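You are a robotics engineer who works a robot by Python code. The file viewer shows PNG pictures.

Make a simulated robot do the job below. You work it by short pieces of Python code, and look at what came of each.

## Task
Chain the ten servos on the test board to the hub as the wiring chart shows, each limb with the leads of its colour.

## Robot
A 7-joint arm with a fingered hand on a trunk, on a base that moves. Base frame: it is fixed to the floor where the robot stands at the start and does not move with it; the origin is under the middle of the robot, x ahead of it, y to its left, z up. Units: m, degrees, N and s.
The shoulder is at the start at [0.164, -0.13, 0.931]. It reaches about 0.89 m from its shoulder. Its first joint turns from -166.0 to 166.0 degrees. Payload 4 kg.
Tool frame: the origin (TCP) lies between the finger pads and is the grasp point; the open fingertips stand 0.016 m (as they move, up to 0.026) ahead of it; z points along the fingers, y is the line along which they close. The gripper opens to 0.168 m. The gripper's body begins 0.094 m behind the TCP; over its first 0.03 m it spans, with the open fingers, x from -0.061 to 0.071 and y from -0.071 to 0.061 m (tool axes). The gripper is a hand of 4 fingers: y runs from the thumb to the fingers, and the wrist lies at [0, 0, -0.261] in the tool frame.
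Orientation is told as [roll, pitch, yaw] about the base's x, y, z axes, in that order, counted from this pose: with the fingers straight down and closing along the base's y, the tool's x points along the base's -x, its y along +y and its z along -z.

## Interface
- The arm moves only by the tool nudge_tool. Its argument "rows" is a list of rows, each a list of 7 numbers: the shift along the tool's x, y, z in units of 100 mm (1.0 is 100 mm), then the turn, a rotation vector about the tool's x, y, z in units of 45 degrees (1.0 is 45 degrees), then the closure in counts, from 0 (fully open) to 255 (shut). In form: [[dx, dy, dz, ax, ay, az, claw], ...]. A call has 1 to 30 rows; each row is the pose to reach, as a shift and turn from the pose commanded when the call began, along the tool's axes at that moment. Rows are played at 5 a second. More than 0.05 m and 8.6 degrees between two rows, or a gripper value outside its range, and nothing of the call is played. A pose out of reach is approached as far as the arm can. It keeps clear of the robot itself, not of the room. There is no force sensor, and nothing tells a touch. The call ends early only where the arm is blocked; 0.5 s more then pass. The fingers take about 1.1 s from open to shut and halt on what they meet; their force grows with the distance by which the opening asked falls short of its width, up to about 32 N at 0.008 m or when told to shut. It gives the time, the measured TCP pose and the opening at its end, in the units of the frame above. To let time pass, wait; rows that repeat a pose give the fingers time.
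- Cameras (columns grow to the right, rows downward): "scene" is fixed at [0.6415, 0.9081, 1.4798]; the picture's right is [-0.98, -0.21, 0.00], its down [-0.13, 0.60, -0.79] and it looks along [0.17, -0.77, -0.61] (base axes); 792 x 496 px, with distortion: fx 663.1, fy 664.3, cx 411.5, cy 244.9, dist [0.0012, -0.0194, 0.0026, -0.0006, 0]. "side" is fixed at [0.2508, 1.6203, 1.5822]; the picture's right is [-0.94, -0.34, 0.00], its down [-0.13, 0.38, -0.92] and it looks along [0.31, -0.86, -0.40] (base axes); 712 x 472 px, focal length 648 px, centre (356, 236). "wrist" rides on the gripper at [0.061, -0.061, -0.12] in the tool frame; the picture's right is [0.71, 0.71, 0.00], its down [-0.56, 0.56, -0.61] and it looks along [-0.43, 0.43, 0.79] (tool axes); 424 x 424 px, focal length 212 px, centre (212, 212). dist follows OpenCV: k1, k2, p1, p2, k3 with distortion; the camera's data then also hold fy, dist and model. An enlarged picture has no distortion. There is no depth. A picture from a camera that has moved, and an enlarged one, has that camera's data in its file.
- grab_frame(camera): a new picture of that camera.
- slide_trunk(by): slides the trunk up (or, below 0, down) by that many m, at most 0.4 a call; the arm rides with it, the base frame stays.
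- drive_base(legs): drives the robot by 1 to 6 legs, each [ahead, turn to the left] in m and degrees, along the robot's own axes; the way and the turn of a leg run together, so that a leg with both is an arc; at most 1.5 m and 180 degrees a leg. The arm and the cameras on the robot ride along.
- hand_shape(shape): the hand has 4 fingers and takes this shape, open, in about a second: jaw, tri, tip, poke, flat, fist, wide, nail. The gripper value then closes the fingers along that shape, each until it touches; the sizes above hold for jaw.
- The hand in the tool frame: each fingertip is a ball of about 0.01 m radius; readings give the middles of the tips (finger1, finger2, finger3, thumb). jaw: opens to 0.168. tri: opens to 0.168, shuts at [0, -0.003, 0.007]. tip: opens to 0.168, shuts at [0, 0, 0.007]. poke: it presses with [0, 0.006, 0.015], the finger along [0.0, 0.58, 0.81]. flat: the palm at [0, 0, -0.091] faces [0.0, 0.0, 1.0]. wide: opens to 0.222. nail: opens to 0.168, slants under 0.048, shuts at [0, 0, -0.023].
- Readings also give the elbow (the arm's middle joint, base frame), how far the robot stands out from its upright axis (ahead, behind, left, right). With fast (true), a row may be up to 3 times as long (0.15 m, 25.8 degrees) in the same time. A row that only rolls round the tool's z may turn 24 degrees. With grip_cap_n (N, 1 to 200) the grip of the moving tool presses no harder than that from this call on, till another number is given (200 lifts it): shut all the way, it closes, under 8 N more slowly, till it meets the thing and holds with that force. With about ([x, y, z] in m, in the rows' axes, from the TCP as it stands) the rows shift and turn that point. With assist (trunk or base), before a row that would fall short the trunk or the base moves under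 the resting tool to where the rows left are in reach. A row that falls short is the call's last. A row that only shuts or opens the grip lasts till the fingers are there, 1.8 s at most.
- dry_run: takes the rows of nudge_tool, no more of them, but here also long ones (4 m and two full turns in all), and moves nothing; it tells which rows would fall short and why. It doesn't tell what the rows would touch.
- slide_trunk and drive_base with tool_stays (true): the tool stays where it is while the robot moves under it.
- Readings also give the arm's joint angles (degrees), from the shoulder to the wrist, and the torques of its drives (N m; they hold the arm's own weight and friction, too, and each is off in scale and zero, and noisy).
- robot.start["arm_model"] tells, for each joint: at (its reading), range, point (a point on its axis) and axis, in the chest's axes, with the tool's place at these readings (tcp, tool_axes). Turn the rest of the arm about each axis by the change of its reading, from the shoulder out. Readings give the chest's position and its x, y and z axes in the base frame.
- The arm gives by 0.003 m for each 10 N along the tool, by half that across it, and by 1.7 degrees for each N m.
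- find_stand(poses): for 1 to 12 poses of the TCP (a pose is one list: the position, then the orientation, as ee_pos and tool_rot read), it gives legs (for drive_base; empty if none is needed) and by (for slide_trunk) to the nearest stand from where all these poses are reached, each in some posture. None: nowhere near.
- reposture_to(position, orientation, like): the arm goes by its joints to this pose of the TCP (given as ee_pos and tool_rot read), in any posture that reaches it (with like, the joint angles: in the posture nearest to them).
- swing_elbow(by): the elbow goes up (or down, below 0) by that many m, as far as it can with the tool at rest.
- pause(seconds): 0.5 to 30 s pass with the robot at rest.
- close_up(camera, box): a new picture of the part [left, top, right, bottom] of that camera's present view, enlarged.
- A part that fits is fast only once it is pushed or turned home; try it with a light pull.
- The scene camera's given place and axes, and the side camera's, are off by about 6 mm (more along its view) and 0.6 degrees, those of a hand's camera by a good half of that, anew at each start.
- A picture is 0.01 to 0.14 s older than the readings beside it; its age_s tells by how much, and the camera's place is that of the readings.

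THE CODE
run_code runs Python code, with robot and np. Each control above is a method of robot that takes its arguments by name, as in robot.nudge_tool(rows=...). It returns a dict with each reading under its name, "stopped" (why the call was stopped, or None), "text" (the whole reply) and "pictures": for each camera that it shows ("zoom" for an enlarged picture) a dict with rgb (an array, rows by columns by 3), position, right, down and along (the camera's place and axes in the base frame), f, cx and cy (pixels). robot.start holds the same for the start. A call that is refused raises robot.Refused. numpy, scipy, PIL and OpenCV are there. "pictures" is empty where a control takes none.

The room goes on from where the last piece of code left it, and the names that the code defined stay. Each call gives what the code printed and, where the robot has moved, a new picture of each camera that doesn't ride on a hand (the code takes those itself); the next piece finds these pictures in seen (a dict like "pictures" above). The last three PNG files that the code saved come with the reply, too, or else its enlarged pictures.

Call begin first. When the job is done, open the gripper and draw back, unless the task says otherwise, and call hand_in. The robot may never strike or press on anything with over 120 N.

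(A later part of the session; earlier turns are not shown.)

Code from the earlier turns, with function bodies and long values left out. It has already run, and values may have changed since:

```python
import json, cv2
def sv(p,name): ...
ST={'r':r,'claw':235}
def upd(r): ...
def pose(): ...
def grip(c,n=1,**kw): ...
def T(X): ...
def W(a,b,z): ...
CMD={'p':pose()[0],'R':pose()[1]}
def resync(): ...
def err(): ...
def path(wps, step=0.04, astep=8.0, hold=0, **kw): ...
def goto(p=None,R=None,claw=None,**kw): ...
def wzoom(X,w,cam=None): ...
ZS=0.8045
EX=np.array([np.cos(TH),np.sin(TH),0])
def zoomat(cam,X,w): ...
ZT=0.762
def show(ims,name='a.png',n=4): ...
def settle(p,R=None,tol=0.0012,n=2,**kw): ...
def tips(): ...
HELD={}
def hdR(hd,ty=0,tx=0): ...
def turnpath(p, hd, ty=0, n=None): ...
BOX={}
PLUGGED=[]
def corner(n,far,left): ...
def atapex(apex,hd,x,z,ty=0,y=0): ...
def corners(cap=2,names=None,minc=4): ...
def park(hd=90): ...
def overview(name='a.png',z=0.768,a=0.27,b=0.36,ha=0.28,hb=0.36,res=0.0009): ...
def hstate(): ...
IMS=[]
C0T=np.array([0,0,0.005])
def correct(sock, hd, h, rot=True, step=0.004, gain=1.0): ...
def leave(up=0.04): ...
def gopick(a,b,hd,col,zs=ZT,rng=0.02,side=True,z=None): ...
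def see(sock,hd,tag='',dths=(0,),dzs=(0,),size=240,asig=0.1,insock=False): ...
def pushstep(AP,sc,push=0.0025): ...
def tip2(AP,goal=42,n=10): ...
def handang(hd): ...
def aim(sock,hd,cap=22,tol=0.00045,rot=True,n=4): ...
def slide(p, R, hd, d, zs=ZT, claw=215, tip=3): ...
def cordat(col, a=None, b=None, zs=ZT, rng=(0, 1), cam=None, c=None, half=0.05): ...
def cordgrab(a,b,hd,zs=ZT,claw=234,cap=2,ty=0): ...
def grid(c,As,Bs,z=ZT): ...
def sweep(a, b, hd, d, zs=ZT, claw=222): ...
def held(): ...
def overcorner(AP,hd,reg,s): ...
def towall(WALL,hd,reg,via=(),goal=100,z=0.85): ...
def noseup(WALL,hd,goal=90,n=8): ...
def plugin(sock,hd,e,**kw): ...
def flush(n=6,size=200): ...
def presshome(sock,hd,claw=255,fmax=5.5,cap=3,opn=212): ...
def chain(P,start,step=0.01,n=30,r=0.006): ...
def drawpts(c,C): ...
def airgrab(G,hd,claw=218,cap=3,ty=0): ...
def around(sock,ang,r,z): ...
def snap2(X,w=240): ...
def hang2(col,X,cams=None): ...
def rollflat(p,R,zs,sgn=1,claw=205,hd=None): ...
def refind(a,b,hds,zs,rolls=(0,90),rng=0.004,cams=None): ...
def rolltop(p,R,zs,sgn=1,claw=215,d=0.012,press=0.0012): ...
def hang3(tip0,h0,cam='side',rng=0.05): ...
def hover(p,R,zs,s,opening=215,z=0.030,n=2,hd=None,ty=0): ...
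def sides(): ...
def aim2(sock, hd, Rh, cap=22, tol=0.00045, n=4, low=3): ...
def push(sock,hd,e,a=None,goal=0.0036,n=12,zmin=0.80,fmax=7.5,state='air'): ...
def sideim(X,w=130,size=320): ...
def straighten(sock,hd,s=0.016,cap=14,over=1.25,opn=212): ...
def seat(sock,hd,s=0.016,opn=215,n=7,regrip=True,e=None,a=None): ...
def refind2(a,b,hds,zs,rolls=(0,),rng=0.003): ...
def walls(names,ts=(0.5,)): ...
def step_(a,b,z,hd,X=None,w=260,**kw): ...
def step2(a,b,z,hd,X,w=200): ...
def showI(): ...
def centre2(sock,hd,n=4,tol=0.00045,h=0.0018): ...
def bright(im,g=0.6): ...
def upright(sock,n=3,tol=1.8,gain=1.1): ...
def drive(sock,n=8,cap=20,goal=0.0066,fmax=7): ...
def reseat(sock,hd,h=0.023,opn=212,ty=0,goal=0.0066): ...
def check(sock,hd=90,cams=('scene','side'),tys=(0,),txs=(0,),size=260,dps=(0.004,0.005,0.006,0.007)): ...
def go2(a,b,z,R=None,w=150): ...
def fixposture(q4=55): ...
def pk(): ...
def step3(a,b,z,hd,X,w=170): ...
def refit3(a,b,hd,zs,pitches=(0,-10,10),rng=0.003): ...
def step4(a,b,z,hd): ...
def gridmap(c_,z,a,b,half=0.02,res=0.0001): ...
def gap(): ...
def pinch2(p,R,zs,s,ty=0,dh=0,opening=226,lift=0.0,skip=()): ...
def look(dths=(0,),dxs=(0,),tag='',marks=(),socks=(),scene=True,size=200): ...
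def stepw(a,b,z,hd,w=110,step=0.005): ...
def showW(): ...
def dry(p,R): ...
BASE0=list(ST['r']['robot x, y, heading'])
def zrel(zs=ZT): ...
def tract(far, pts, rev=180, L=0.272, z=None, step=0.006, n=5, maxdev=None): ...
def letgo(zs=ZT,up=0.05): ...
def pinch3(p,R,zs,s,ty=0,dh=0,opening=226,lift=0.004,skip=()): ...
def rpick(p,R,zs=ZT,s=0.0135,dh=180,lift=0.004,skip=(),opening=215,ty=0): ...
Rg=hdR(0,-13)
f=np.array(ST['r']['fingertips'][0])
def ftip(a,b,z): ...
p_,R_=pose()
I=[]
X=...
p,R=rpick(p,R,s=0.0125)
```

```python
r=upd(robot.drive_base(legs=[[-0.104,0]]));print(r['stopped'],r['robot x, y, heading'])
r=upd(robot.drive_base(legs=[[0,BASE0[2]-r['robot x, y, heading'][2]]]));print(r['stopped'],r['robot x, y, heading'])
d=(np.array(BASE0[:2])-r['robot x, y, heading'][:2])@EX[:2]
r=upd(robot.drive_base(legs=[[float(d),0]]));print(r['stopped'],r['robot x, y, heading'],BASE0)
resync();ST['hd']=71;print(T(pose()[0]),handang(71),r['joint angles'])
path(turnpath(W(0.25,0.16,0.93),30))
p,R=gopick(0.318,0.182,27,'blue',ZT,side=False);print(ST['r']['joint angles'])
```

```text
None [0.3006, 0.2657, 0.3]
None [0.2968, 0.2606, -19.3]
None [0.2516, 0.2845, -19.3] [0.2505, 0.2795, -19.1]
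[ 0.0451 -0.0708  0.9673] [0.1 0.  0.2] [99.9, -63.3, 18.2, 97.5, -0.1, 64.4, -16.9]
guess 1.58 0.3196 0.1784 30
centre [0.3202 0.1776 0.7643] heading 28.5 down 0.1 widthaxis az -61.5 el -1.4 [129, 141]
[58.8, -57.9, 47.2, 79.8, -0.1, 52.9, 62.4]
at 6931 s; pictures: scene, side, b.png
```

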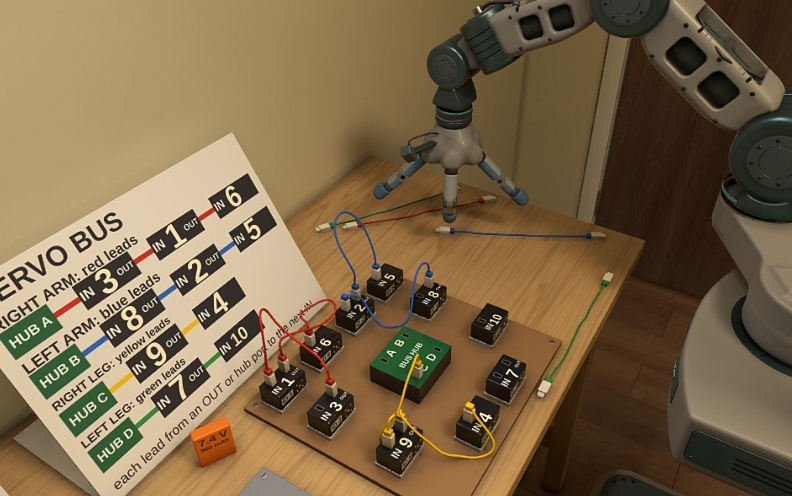

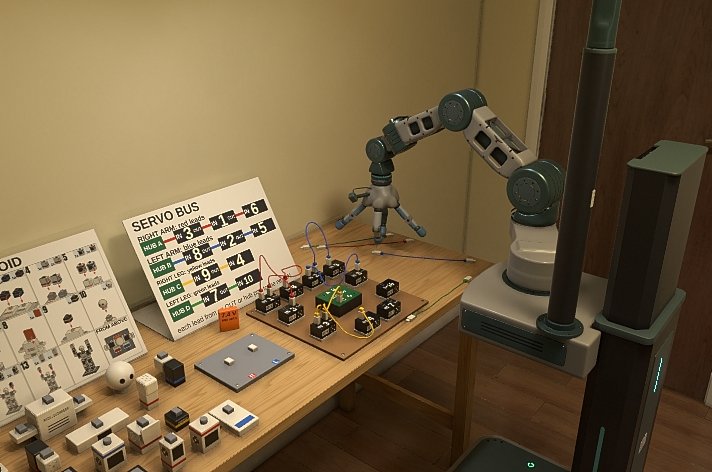

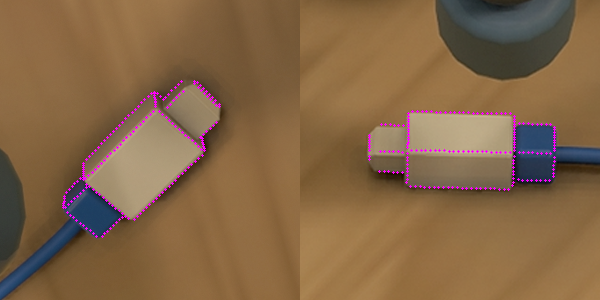

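```python
print(corners(names=['s10']));walls(['s10'])
print(PLUGGED)
p,R=rpick(p,R,s=0.0145,dh=0,lift=0.008)
ST['reg']=None;IMS.clear();look((0,8,-8),(0,0.002,-0.002),tag='held');flush(1,300)
```

```text
[('s10', 0, 0, [(-145, 7), (-135, 18), (-125, 7)]), ('s10', 0, 1, [(135, 12), (145, 8)]), ('s10', 1, 0, [(-65, 8), (-35, 10), (-25, 26)]), ('s10', 1, 1, [(25, 18), (35, 8)])]
s10 right [0.132 0.353] 90 (np.float64(19.5), 'front', 'hub')
s10 left [0.132 0.405] 270 (np.float64(15.0), 'rear', 'hub')
s10 near [0.114 0.379] 0 (np.float64(5.7), 'front', 'plug8o')
['8o', '2i', '6i', '1o', '3o', '1i', '9o', '4i', '2o', '5i', 'C', '9i']
centre [0.3206 0.1789 0.764 ] heading 27.5 down 0.8 widthaxis az -62.5 el 1.2 [134, 83, 84]
{'rear': (15.8, 'table'), 'front': (15.8, 'table')}
contact 16.1 [ 0.7 -0.6  2.1 -0.2  0.1  0.1] closed at 15.6 -0.2 w 11.0 side x 121 z -9.3 | f2 [-0.2 15.1  7.3] th [  0.4 -15.1   6.4]
lifted w 10.2 side x 122 z -10.8 | f2 [-0.2 15.1  7.3] th [  0.1 -15.2   7.1]
held piv -0 s 13.1 off 9.7 lean 1 tw -1 y -0.1 [121, 50] w 10.2
at 6941 s; pictures: scene, side, b.png, a.png
```

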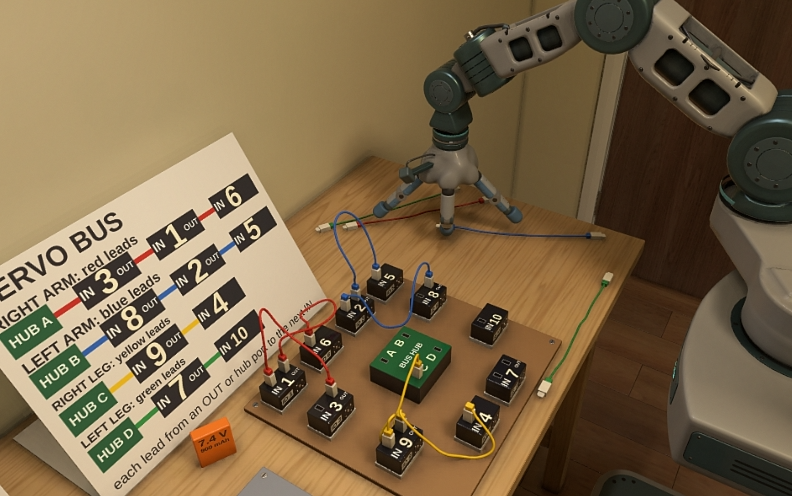

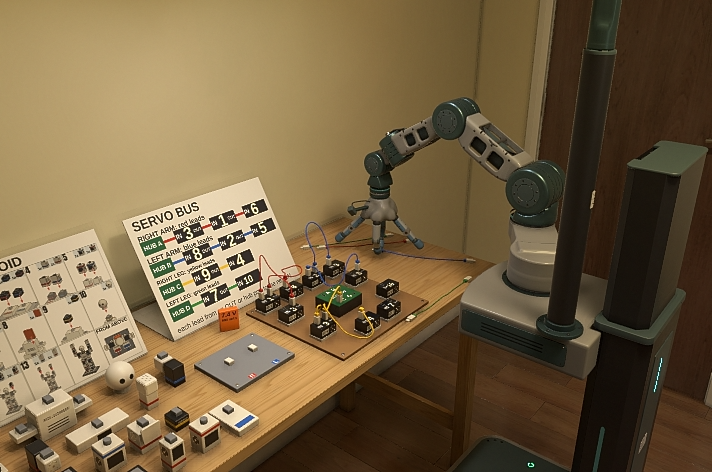

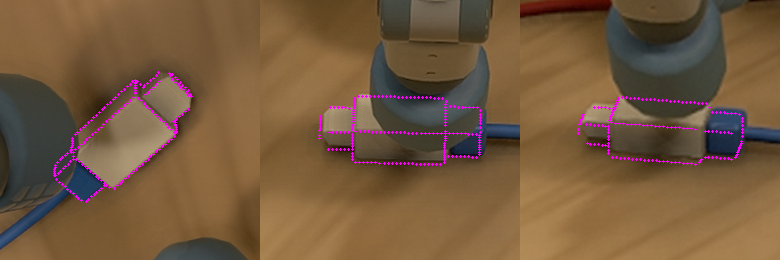

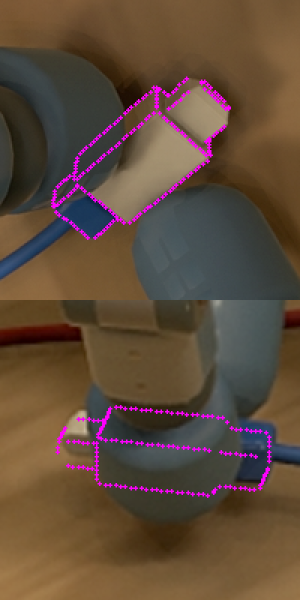

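```python
def swing(anchor,pts,rev=0,step=0.007):
    for ang,r_,z in pts:
        u=np.array([np.cos(np.radians(ang)),np.sin(np.radians(ang))]);q=np.array(anchor)+u*r_
        path(turnpath(W(q[0],q[1],z),ang+rev),step=step,astep=3);held()
swing((0.075,0.05),[(34,0.262,0.815),(43,0.247,0.86),(52,0.236,0.882),(60,0.232,0.886),(70,0.236,0.882),(78,0.25,0.865),(86,0.262,0.85)])
print(tips());look((0,10,-10),(0,0.002,-0.002),tag='swung');flush(1,300)
```

```text
Traceback (most recent call last):
  File "code349", line 5, in <module>
    swing((0.075,0.05),[(34,0.262,0.815),(43,0.247,0.86),(52,0.236,0.882),(60,0.232,0.886),(70,0.236,0.882),(78,0.25,0.865),(86,0.262,0.85)])
    ~~~~~^^^^^^^^^^^^^^^^^^^^^^^^^^^^^^^^^^^^^^^^^^^^^^^^^^^^^^^^^^^^^^^^^^^^^^^^^^^^^^^^^^^^^^^^^^^^^^^^^^^^^^^^^^^^^^^^^^^^^^^^^^^^^^^^^^^^
  File "code349", line 4, in swing
    path(turnpath(W(q[0],q[1],z),ang+rev),step=step,astep=3);held()
                                                             ~~~~^^
  File "code162", line 2, in held
    if ST['r']['grip_width']<0.004: raise RuntimeError('dropped')
                                    ^^^^^^^^^^^^^^^^^^^^^^^^^^^^^
RuntimeError: dropped
at 6945 s; pictures: scene, side
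```

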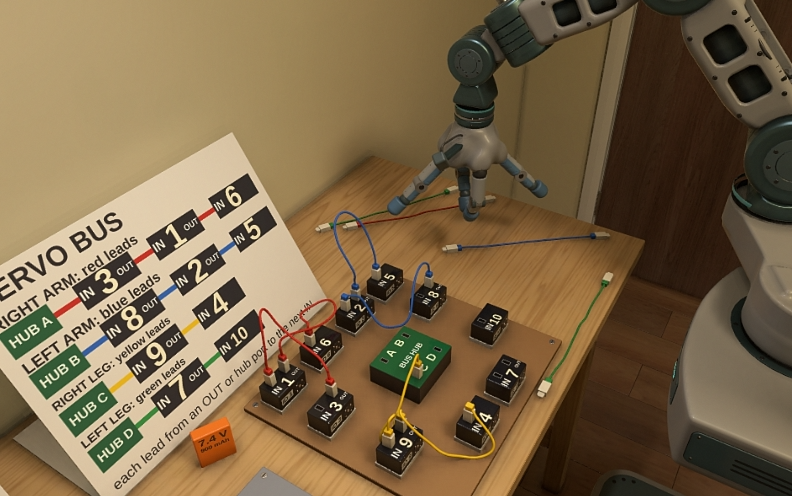

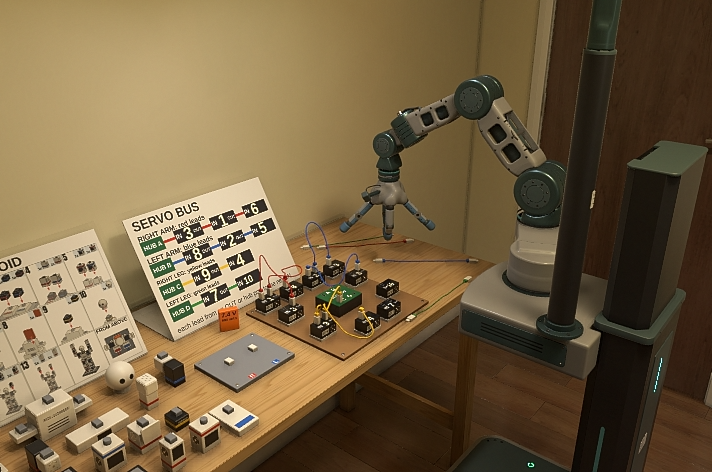

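```python
grip(200,1)
path(turnpath(W(0.16,0.12,0.90),120));
p,R=gopick(0.076,0.05,210,'blue',ZT,side=False);print(ST['r']['joint angles'])
overview()
```

```text
guess 1.51 0.0708 0.0472 -144
centre [0.0703 0.0474 0.7647] heading -145.0 down 0.6 widthaxis az 125.0 el -0.5 [161, 132]
[95.8, -78.7, 27.9, 114.1, 0.1, 38.2, -136.8]
at 6953 s; pictures: scene, side, b.png, a.png
```

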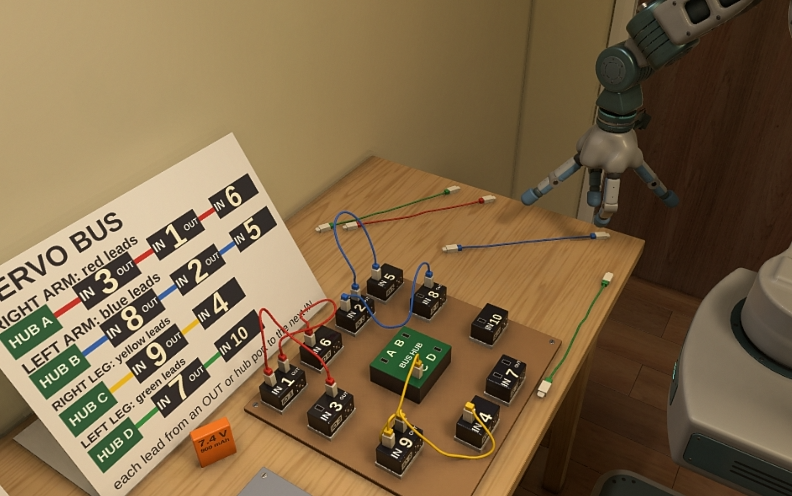

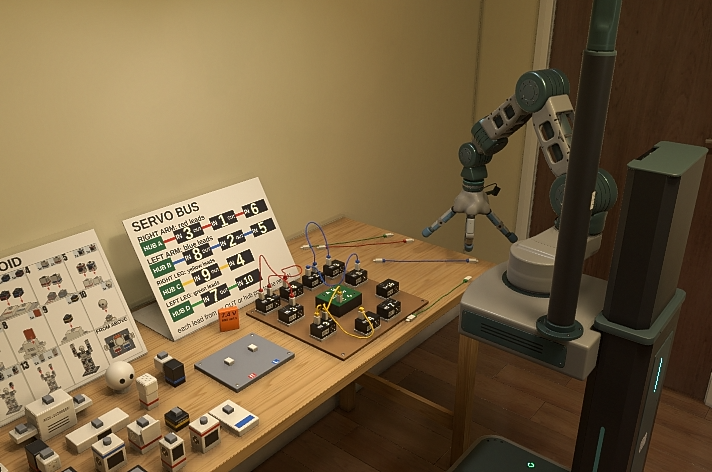

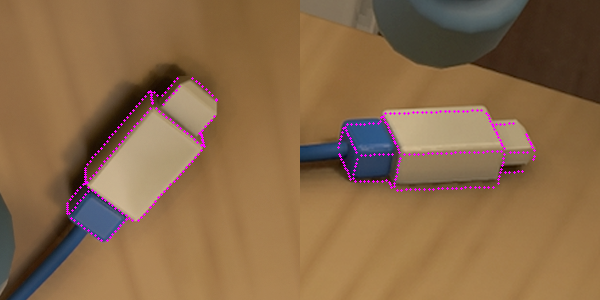

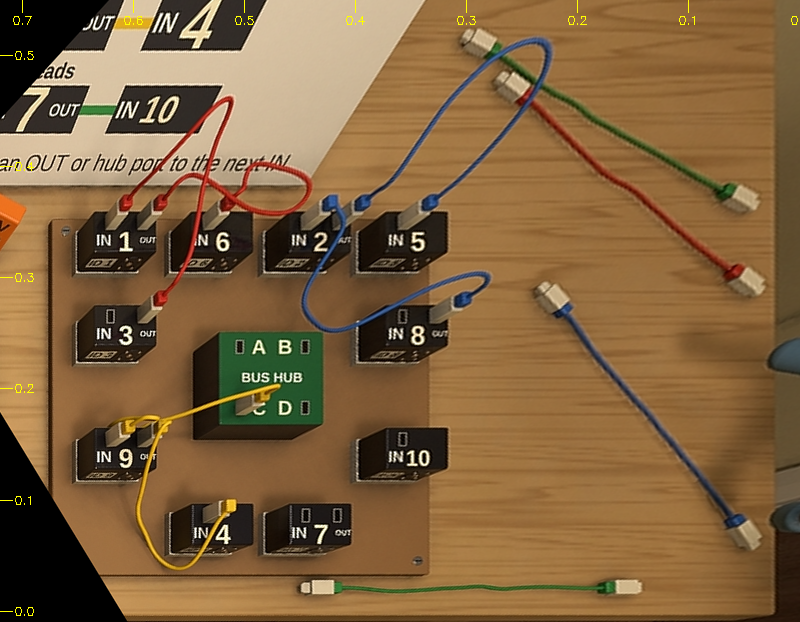

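```python
p,R=rpick(p,R,s=0.0145,dh=0,lift=0.008)
ST['reg']=None;IMS.clear();look((0,8,-8),(0,0.002,-0.002),tag='held')
AN=(0.281,0.222)
swing(AN,[(210,0.268,0.795),(197,0.264,0.80),(183,0.262,0.80),(170,0.262,0.805),(158,0.26,0.822),(148,0.258,0.836)],step=0.006)
print(tips(),ST['r']['joint angles']);ST['reg']='10i';look((0,10,-10),(0,0.002,-0.002),tag='swung');flush(2,260)
```

```text
centre [0.0706 0.0464 0.7649] heading -144.5 down -1.0 widthaxis az 125.5 el 0.1 [157, 77, 71]
{'rear': (15.8, 'table'), 'front': (15.8, 'table')}
contact 14.9 [ 1.1 -0.4  0.9 -0.1  0.1 -0.1] closed at 15.2 0.6 w 11.8 side x 121 z -9.9 | f2 [-0.6 13.   6.8] th [  0.1 -15.7   6.2]
lifted w 9.6 side x 120 z -9.5 | f2 [-0.6 13.   6.8] th [  0.  -15.2   7.2]
held piv -0 s 15.4 off 9.2 lean 1 tw -0 y 0.4 [110, 54] w 9.6  
w 9.5 side x 120 z -9.5 | f2 [-0.6 13.   6.8] th [  0.  -15.2   7.2] [82.4, -117.3, 25.8, 117.4, -0.1, 36.8, -22.6]
swung piv -4 s 15.4 off 8.7 lean 0 tw -1 y 0.9 [104, 76, 95] w 9.5
at 6984 s; pictures: scene, side, b.png, a.png
```

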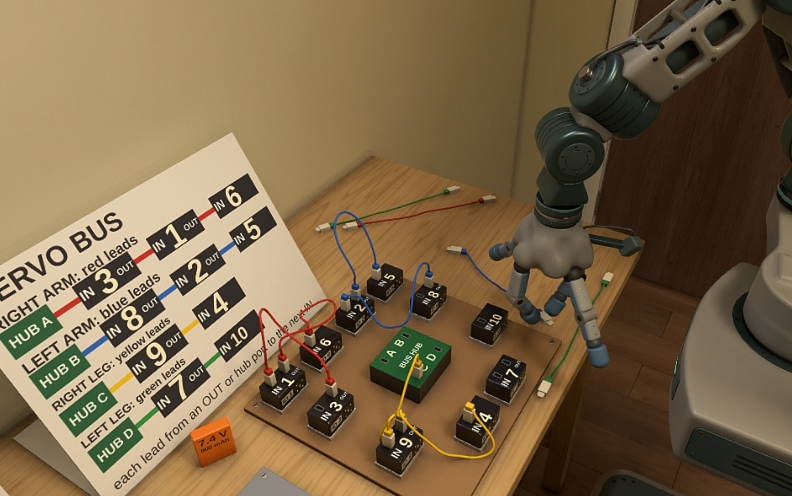

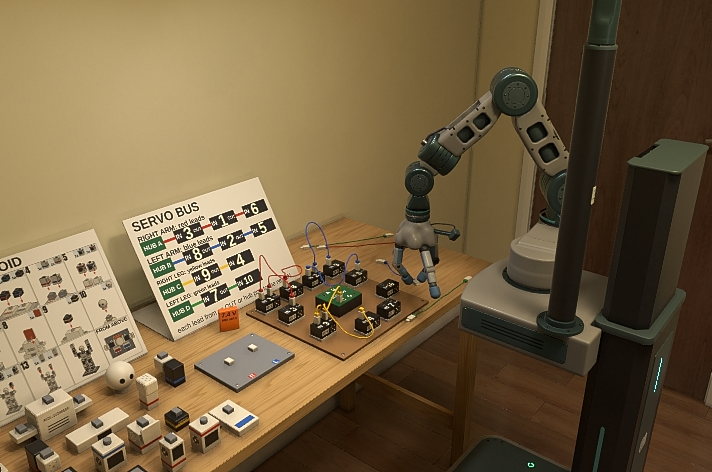

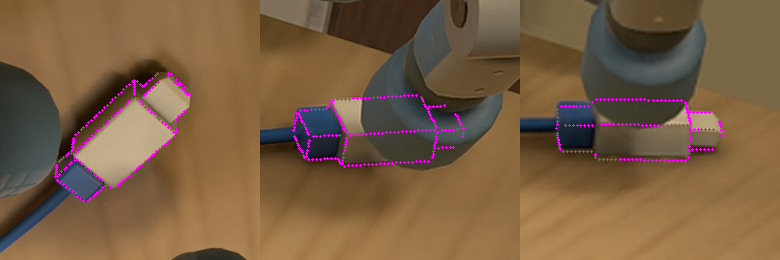

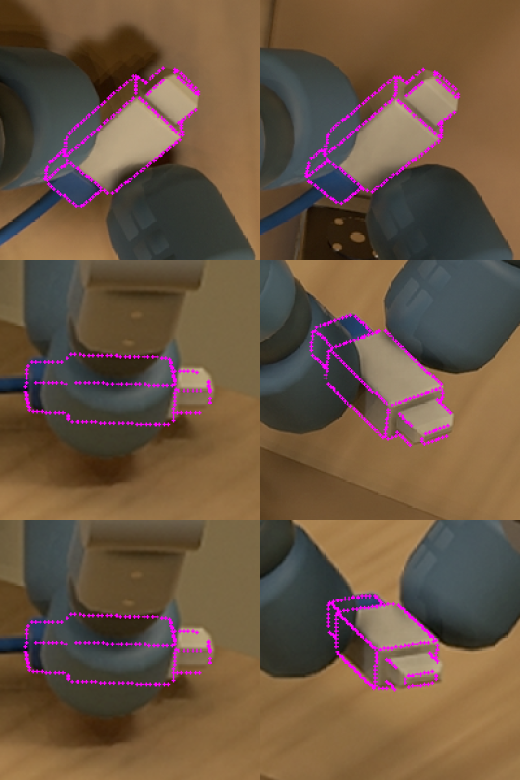

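```python
AP=corner('s10',0,1);print(T(AP),C0T)
def overcorner2(AP,hd,reg):
    ST['reg']=reg
    path(turnpath(atapex(AP,hd,-0.004,0.033)[0],hd),step=0.006,astep=3);held()
    settle(*atapex(AP,hd,-0.004,0.0245),tol=0.001,step=0.004);held()
    look((0,10,-10),(0,0.002,-0.002),tag='over',marks=[AP])
    if HELD['q'][0]<55: raise RuntimeError('plug not seen')
overcorner2(AP,138,'10i')
try: tip2(AP)
finally: flush(7,170)
```

```text
[0.1144 0.4047 0.8045] [0.    0.    0.005]
over piv -2 s 15.8 off 8.1 lean -0 tw -1 y 1.0 [97, 112, 101] w 9.5  apex [-10.7   0.5 -18.9]
push 18 piv 2 s 16.1 off 8.0 lean -0 tw -2 y 0.7 [104, 115, 113] w 9.8  apex [ -4.2   0.4 -18.8]
push 18 piv 8 s 16.6 off 5.1 lean -0 tw -2 y 0.5 [112, 103, 91] w 9.7  apex [ -4.4  -0.7 -18.5]
push 18 piv 9 s 16.7 off 3.2 lean 0 tw -1 y 0.8 [76, 86, 87] w 9.7  apex [ -3.9  -0.3 -18.4]
push 26 piv 24 s 17.1 off 2.8 lean 1 tw -2 y 1.2 [104, 109, 52] w 8.8  apex [ -3.8   0.2 -25.7]
push 26 piv 48 s 16.5 off 0.7 lean 0 tw -1 y 1.7 [78, 85, 55] w 9.4  apex [ -2.4   0.1 -24.2]
at 6997 s; pictures: scene, side, a.png
```

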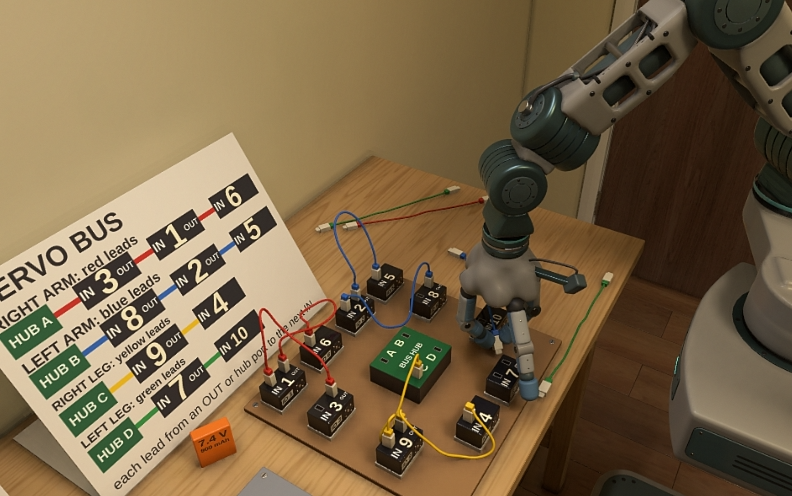

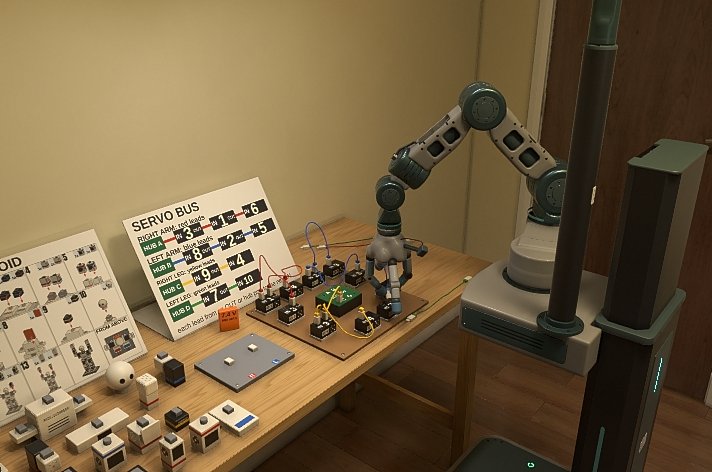

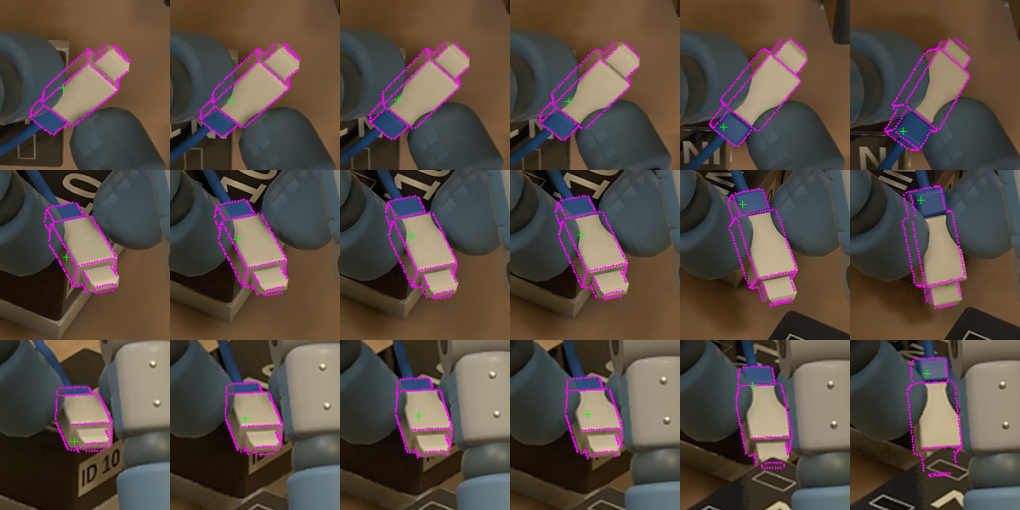

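```python
leave(0.035);held();look((0,-10,-20),tag='left');flush(1,260)
walls(['hub'],ts=(0.45,0.55,0.65))
print(T(pose()[0]),BOX['hub'])
```

```text
left piv 41 s 17.2 off 2.4 lean -0 tw -1 y 0.6 [84, 85, 86] w 7.7  
hub right [0.189 0.46 ] 90 (np.float64(4.6), 'front', 'plugC')
hub left [0.189 0.548] 270 (np.float64(1.3), 'pinch', 'plugC')
hub far [0.232 0.5  ] 180 (np.float64(8.6), 'front', 'hub')
hub right [0.197 0.46 ] 90 (np.float64(4.8), 'front', 'hub')
hub left [0.197 0.548] 270 (np.float64(1.2), 'pinch', 'plugC')
hub far [0.232 0.508] 180 (np.float64(8.6), 'front', 'hub')
hub right [0.205 0.46 ] 90 (np.float64(4.8), 'front', 'hub')
hub left [0.205 0.548] 270 (np.float64(1.2), 'pinch', 'plugC')
hub far [0.232 0.517] 180 (np.float64(3.3), 'front', 'plugC')
[0.1042 0.4137 0.8418] (0.1535, 0.232, 0.46, 0.548, 0.8045)
at 6999 s; pictures: scene, side, a.png
```

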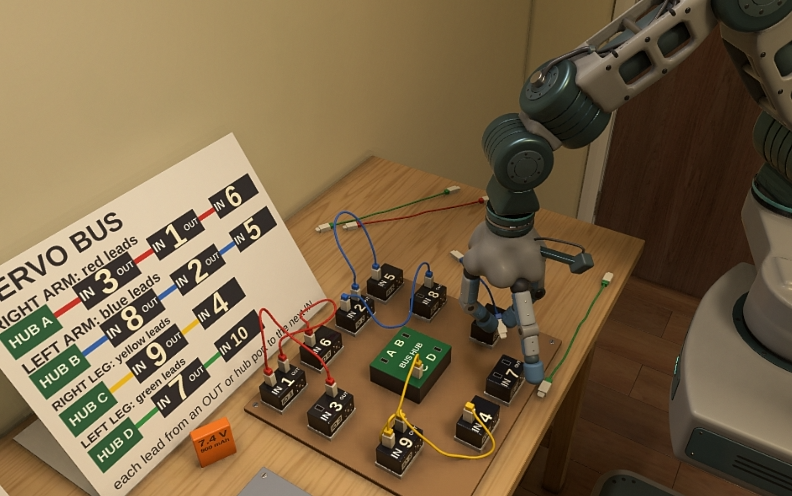

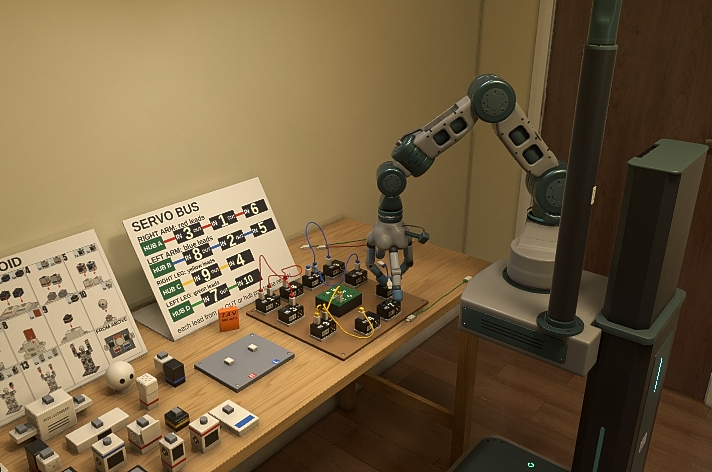

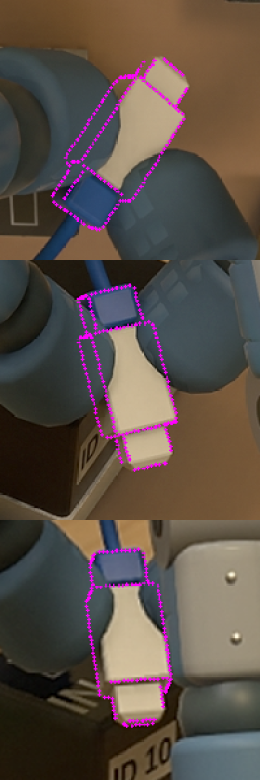

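```python
pushstep(AP,0.0235,0.0025)
if hstate()[2]>0.0003: pushstep(AP,0.0235,0.002)
goto(CMD['p']+CMD['R']@[0.002,0,-0.002],step=0.002,hold=2);look((0,-10,-20),tag='off')
flush(3,220)
```

```text
push 24 piv 61 s 16.6 off 0.2 lean -0 tw -1 y 1.5 [75, 87, 45] w 6.9  apex [ -3.   -0.9 -23.1]
off piv 52 s 17.0 off 1.1 lean -1 tw 0 y 1.2 [80, 85, 36] w 6.9
at 7004 s; pictures: scene, side, a.png
```

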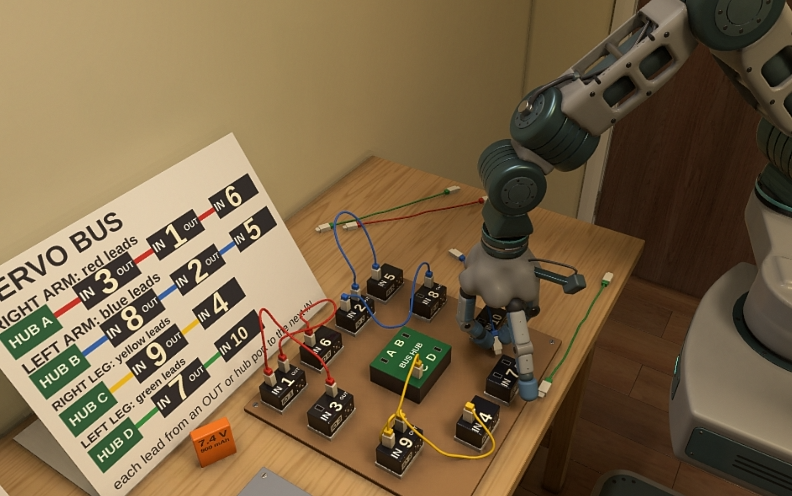

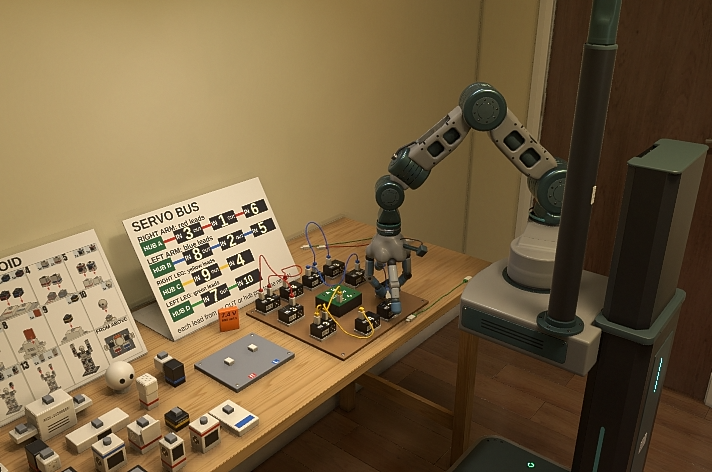

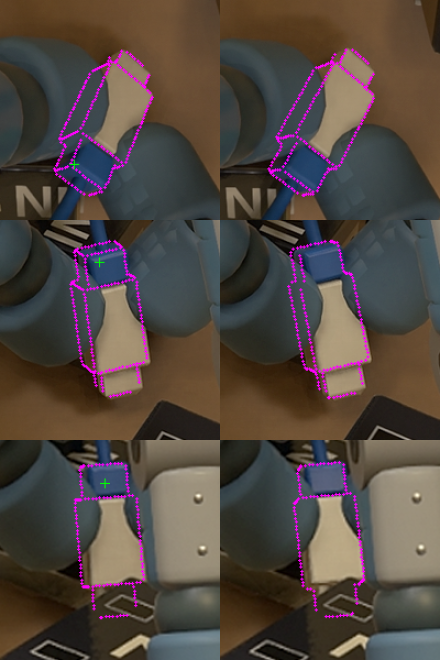

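```python
goto(CMD['p']+[0,0,0.035],step=0.007,hold=1);held()
WALL=W(0.197,BOX['hub'][2],ZS)
try: towall(WALL,90,'B',via=[(W(0.14,0.385,0.852),105),(W(0.18,0.385,0.852),90),(W(0.195,0.42,0.85),90)],goal=100)
finally: flush(8,150)
```

```text
carried piv 49 s 16.9 off 1.2 lean -1 tw -2 y 1.1 [81, 85, 63] w 6.9  
wall piv 50 s 15.9 off -0.8 lean -1 tw -2 y 2.0 [80, 90, 67] w 6.9  
down piv 54 s 16.9 off 0.4 lean 1 tw -2 y 1.4 [77, 86, 53] w 6.9  
nose piv 66 s 16.8 off 0.8 lean -0 tw -2 y 1.4 [63, 88, 57] w 6.9  
     wall [10.8 -0.7 22.6] nose [10.4 -1.5 25.1]
nose piv 83 s 16.7 off 1.1 lean -1 tw 0 y 1.3 [59, 74, 49] w 6.9  
     wall [ 4.2 -0.5 24.3] nose [ 4.  -1.5 27.2]
nose piv 98 s 16.1 off 1.3 lean -1 tw 0 y 1.3 [38, 53, 53] w 6.9  
     wall [-1.7 -0.4 24. ] nose [-2.  -1.8 26.8]
after piv 87 s 17.1 off 1.6 lean -1 tw 1 y 0.9 [57, 72, 75] w 6.9
at 7018 s; pictures: scene, side, a.png
```

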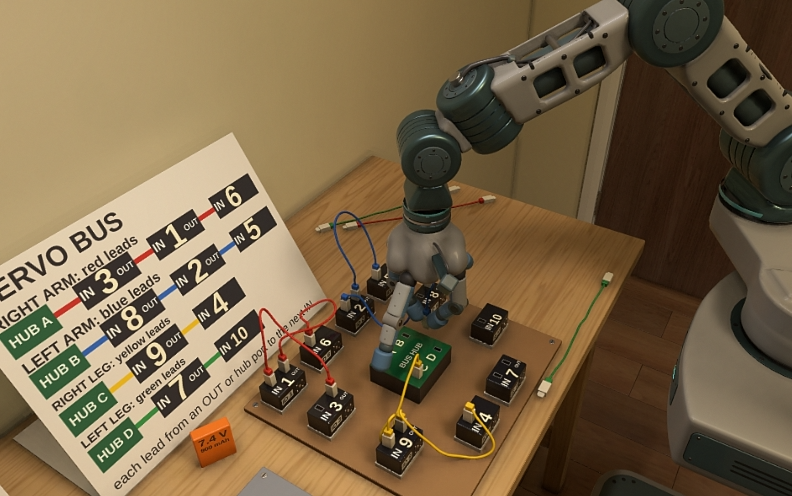

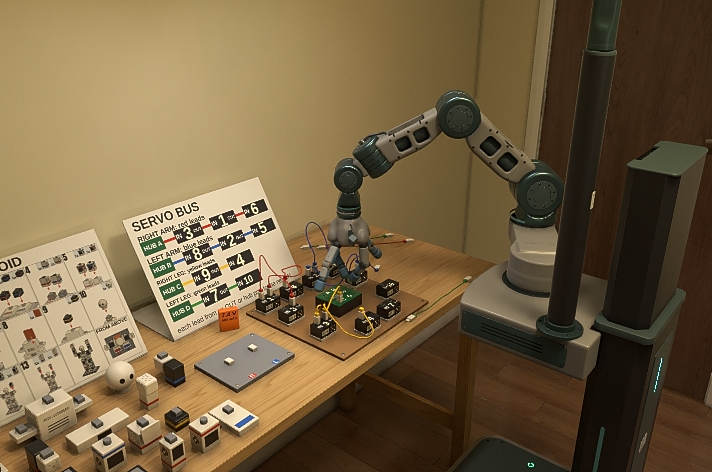

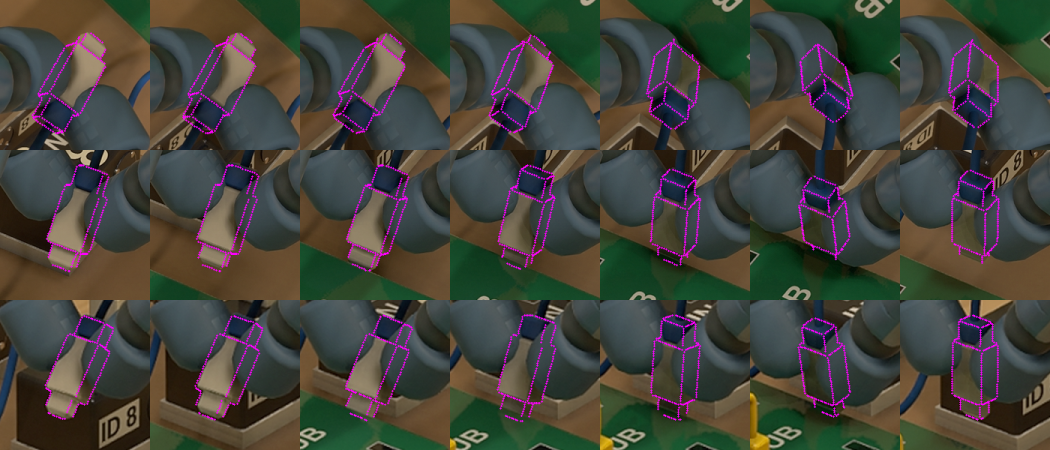

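```python
sock,hd='B',90;IMS.clear()
grip(255,3,grip_cap_n=5);goto(CMD['p']+[0,0,0.004],hold=1);look((0,-6,6),tag='cap5')
correct(sock,hd,0.011,rot=False,step=0.006);grip(255,3,grip_cap_n=9)
e,a=see(sock,hd,'cap9',dths=(0,-6,6),dzs=(0,0.002),size=200)
if hstate()[1]<0.0178 and abs(hstate()[2])<0.0023: e,a=aim(sock,hd)
flush(7,170)
```

```text
cap5 piv 87 s 16.8 off 1.4 lean -0 tw 1 y 1.1 [54, 67, 72] w 6.6  
cap9 tip [-1.1  1.4 11.8] ang [1.5 3.7 2. ] | piv 86 s 15.1 off 0.4 [41, 67, 51] errz -1.5 w 6.5 
10mm tip [-0.3 -0.7 11.2] ang [3.3 3.5 1.8] | piv 86 s 15.5 off 1.0 [43, 61, 52] errz -0.4 w 7.0 
4mm tip [0.7 0.4 3.8] ang [-0.   0.3  0.5] | piv 86 s 14.4 off 0.5 [40, 61, 60] errz -0.4 w 7.0 
ctr tip [-0.4  0.7  1.7] ang [-0.1  1.8  0.5] | piv 85 s 14.8 off 0.6 [36, 61, 53] errz 1.2 w 7.0 
ctr tip [-0.3 -0.2  1.7] ang [-0.1  0.6  0.4] | piv 86 s 14.8 off 0.7 [34, 61, 56] errz 1.4 w 7.3 
hand [-3.3 -3.5 -1.8] clear at 4 mm deep {'rear': (6.9, 'plug8o'), 'pinch': (5.5, 'hub'), 'front': (15.1, 'hub')}
at 7027 s; pictures: scene, side, a.png
```

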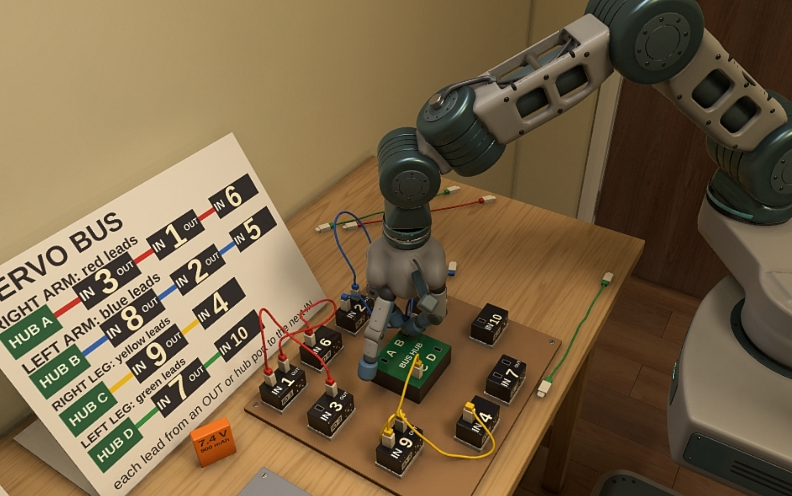

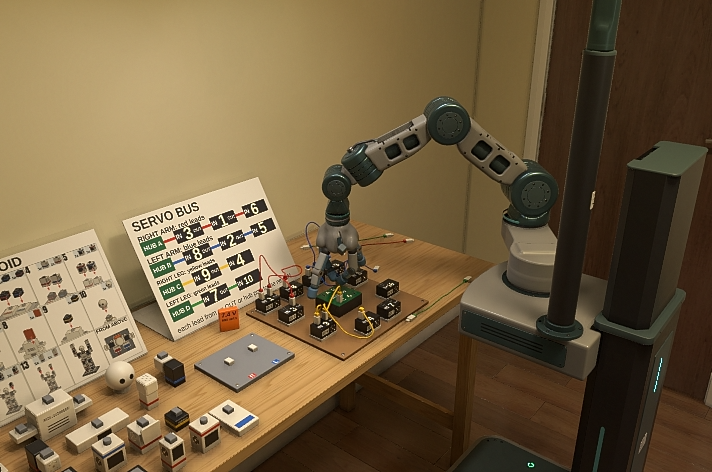

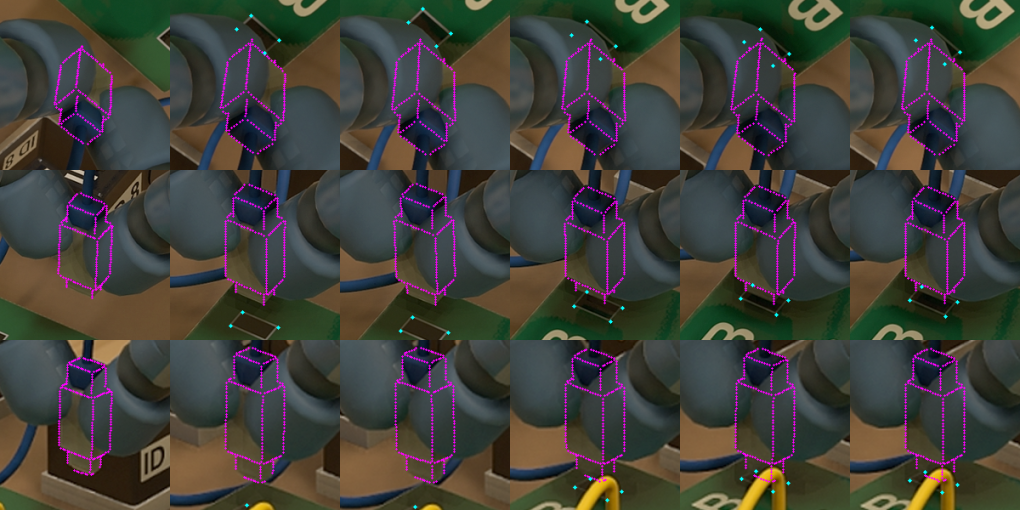

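```python
e,a=push(sock,hd,e,a,n=10)
if e[2]<-0.0033: seat(sock,hd,regrip=False,e=e,a=a)
flush(7,170)
```

```text
down tip [ 0.3  0.8 -0.6] ang [-0.5  1.   0.2] | piv 85 s 14.4 off 0.6 [37, 64, 51] errz 0.8 w 7.8 
push tip [ 0.1  0.9 -1. ] ang [-1.1  0.9  0.2] | piv 86 s 13.9 off 0.3 [39, 61, 57] errz 3.3 w 7.6 
push tip [ 0.4  0.4 -1.6] ang [-0.9 -0.5 -0.3] | piv 87 s 15.7 off 1.6 [43, 63, 48] errz 3.1 w 7.8 
push tip [ 0.2  0.3 -2.3] ang [-1.5 -0.9 -0.4] | piv 87 s 14.8 off 1.3 [40, 56, 61] errz 3.3 w 7.9 
push tip [-0.2  0.6 -2.7] ang [-0.1 -1.7 -0.3] | piv 88 s 13.9 off 0.7 [37, 54, 58] errz 3.0 w 7.9 
push tip [-0.3  0.5 -5.4] ang [ 0.7  0.1 -0.2] | piv 86 s 14.8 off 1.0 [42, 60, 46] errz 1.7 w 7.8 
z 0.8240 front [98.  5.] rear [-97.   5.]
seat tip [-0.2  0.5 -6.6] ang [0.2 0.2 0.5] | piv 86 s 14.3 off 0.9 [41, 65, 55] errz 2.3 w 7.9 
seat tip [-0.2  0.5 -6.7] ang [ 0.4 -0.4  0.4] | piv 87 s 13.9 off 0.9 [40, 59, 62] errz 3.9 w 8.2 
insock tip [ 0.3  0.3 -6.9] ang [-0.3 -0.5  0.4] | piv 87 s 20.3 off 0.1 y 2.1 [99, 127, 93]
DEPTH 6.9
at 7047 s; pictures: scene, side, a.png
```

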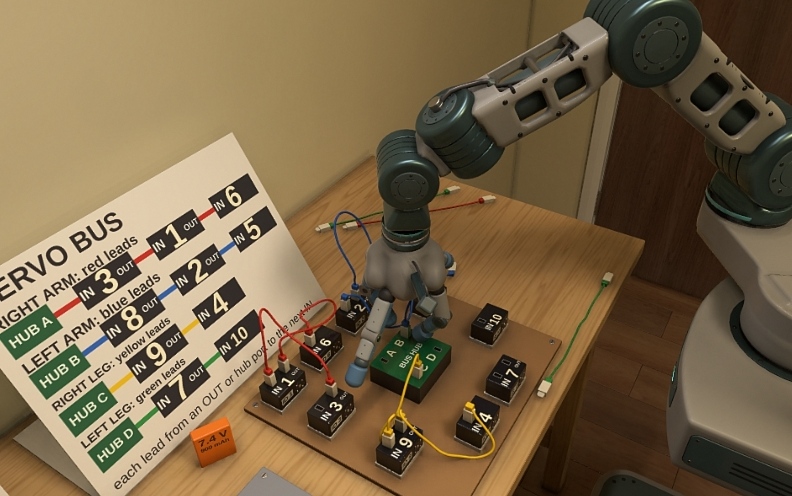

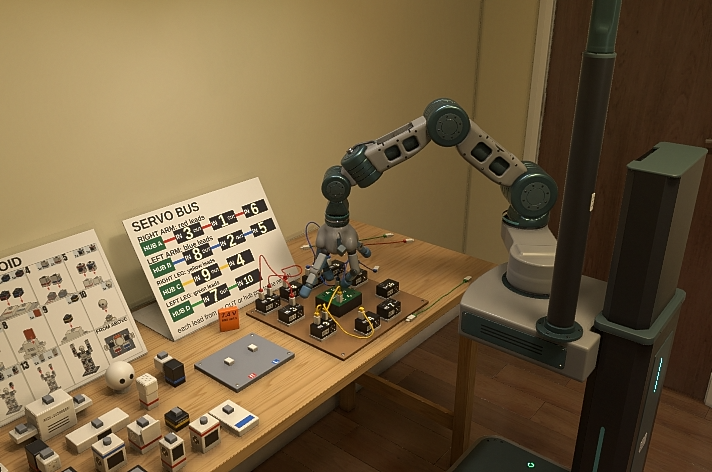

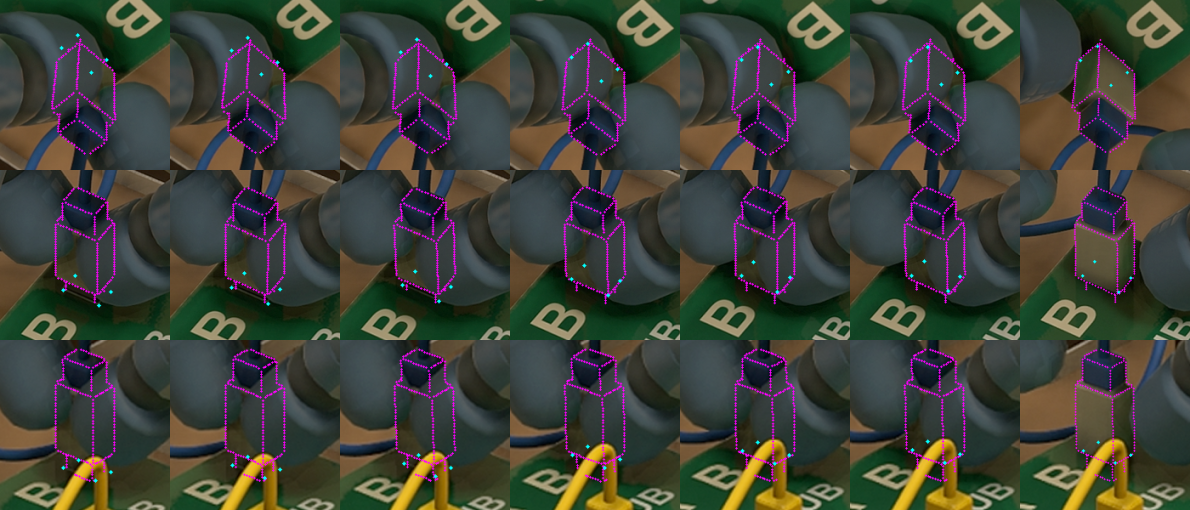

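```python
def rise(dz=0.10,claw=205):
    goto(CMD['p']+[0,0,0.03],claw=claw,step=0.006,hold=1);goto(CMD['p']+[0,0,dz],step=0.012,hold=1)
rise();park(90);IMS.clear()
for s_ in ('B','8o'): check(s_,size=200)
flush(2);overview('b.png')
sv(zoomat('scene',W(0.23,0.36,0.80),230),'c.png')
```

```text
B tip [ 0.4  0.3 -6.1] top leans a -0.8 b 1.2 deg [111, 108] alt [(6.1, 219), (6.2, 217), (6.3, 217), (6.3, 216)]
8o tip [ 0.2 -0.1 -6.6] top leans a -0.5 b 0.9 deg [103, 103] alt [(6.6, 206), (6.4, 205), (6.5, 204)]
at 7054 s; pictures: scene, side, a.png, b.png, c.png
```

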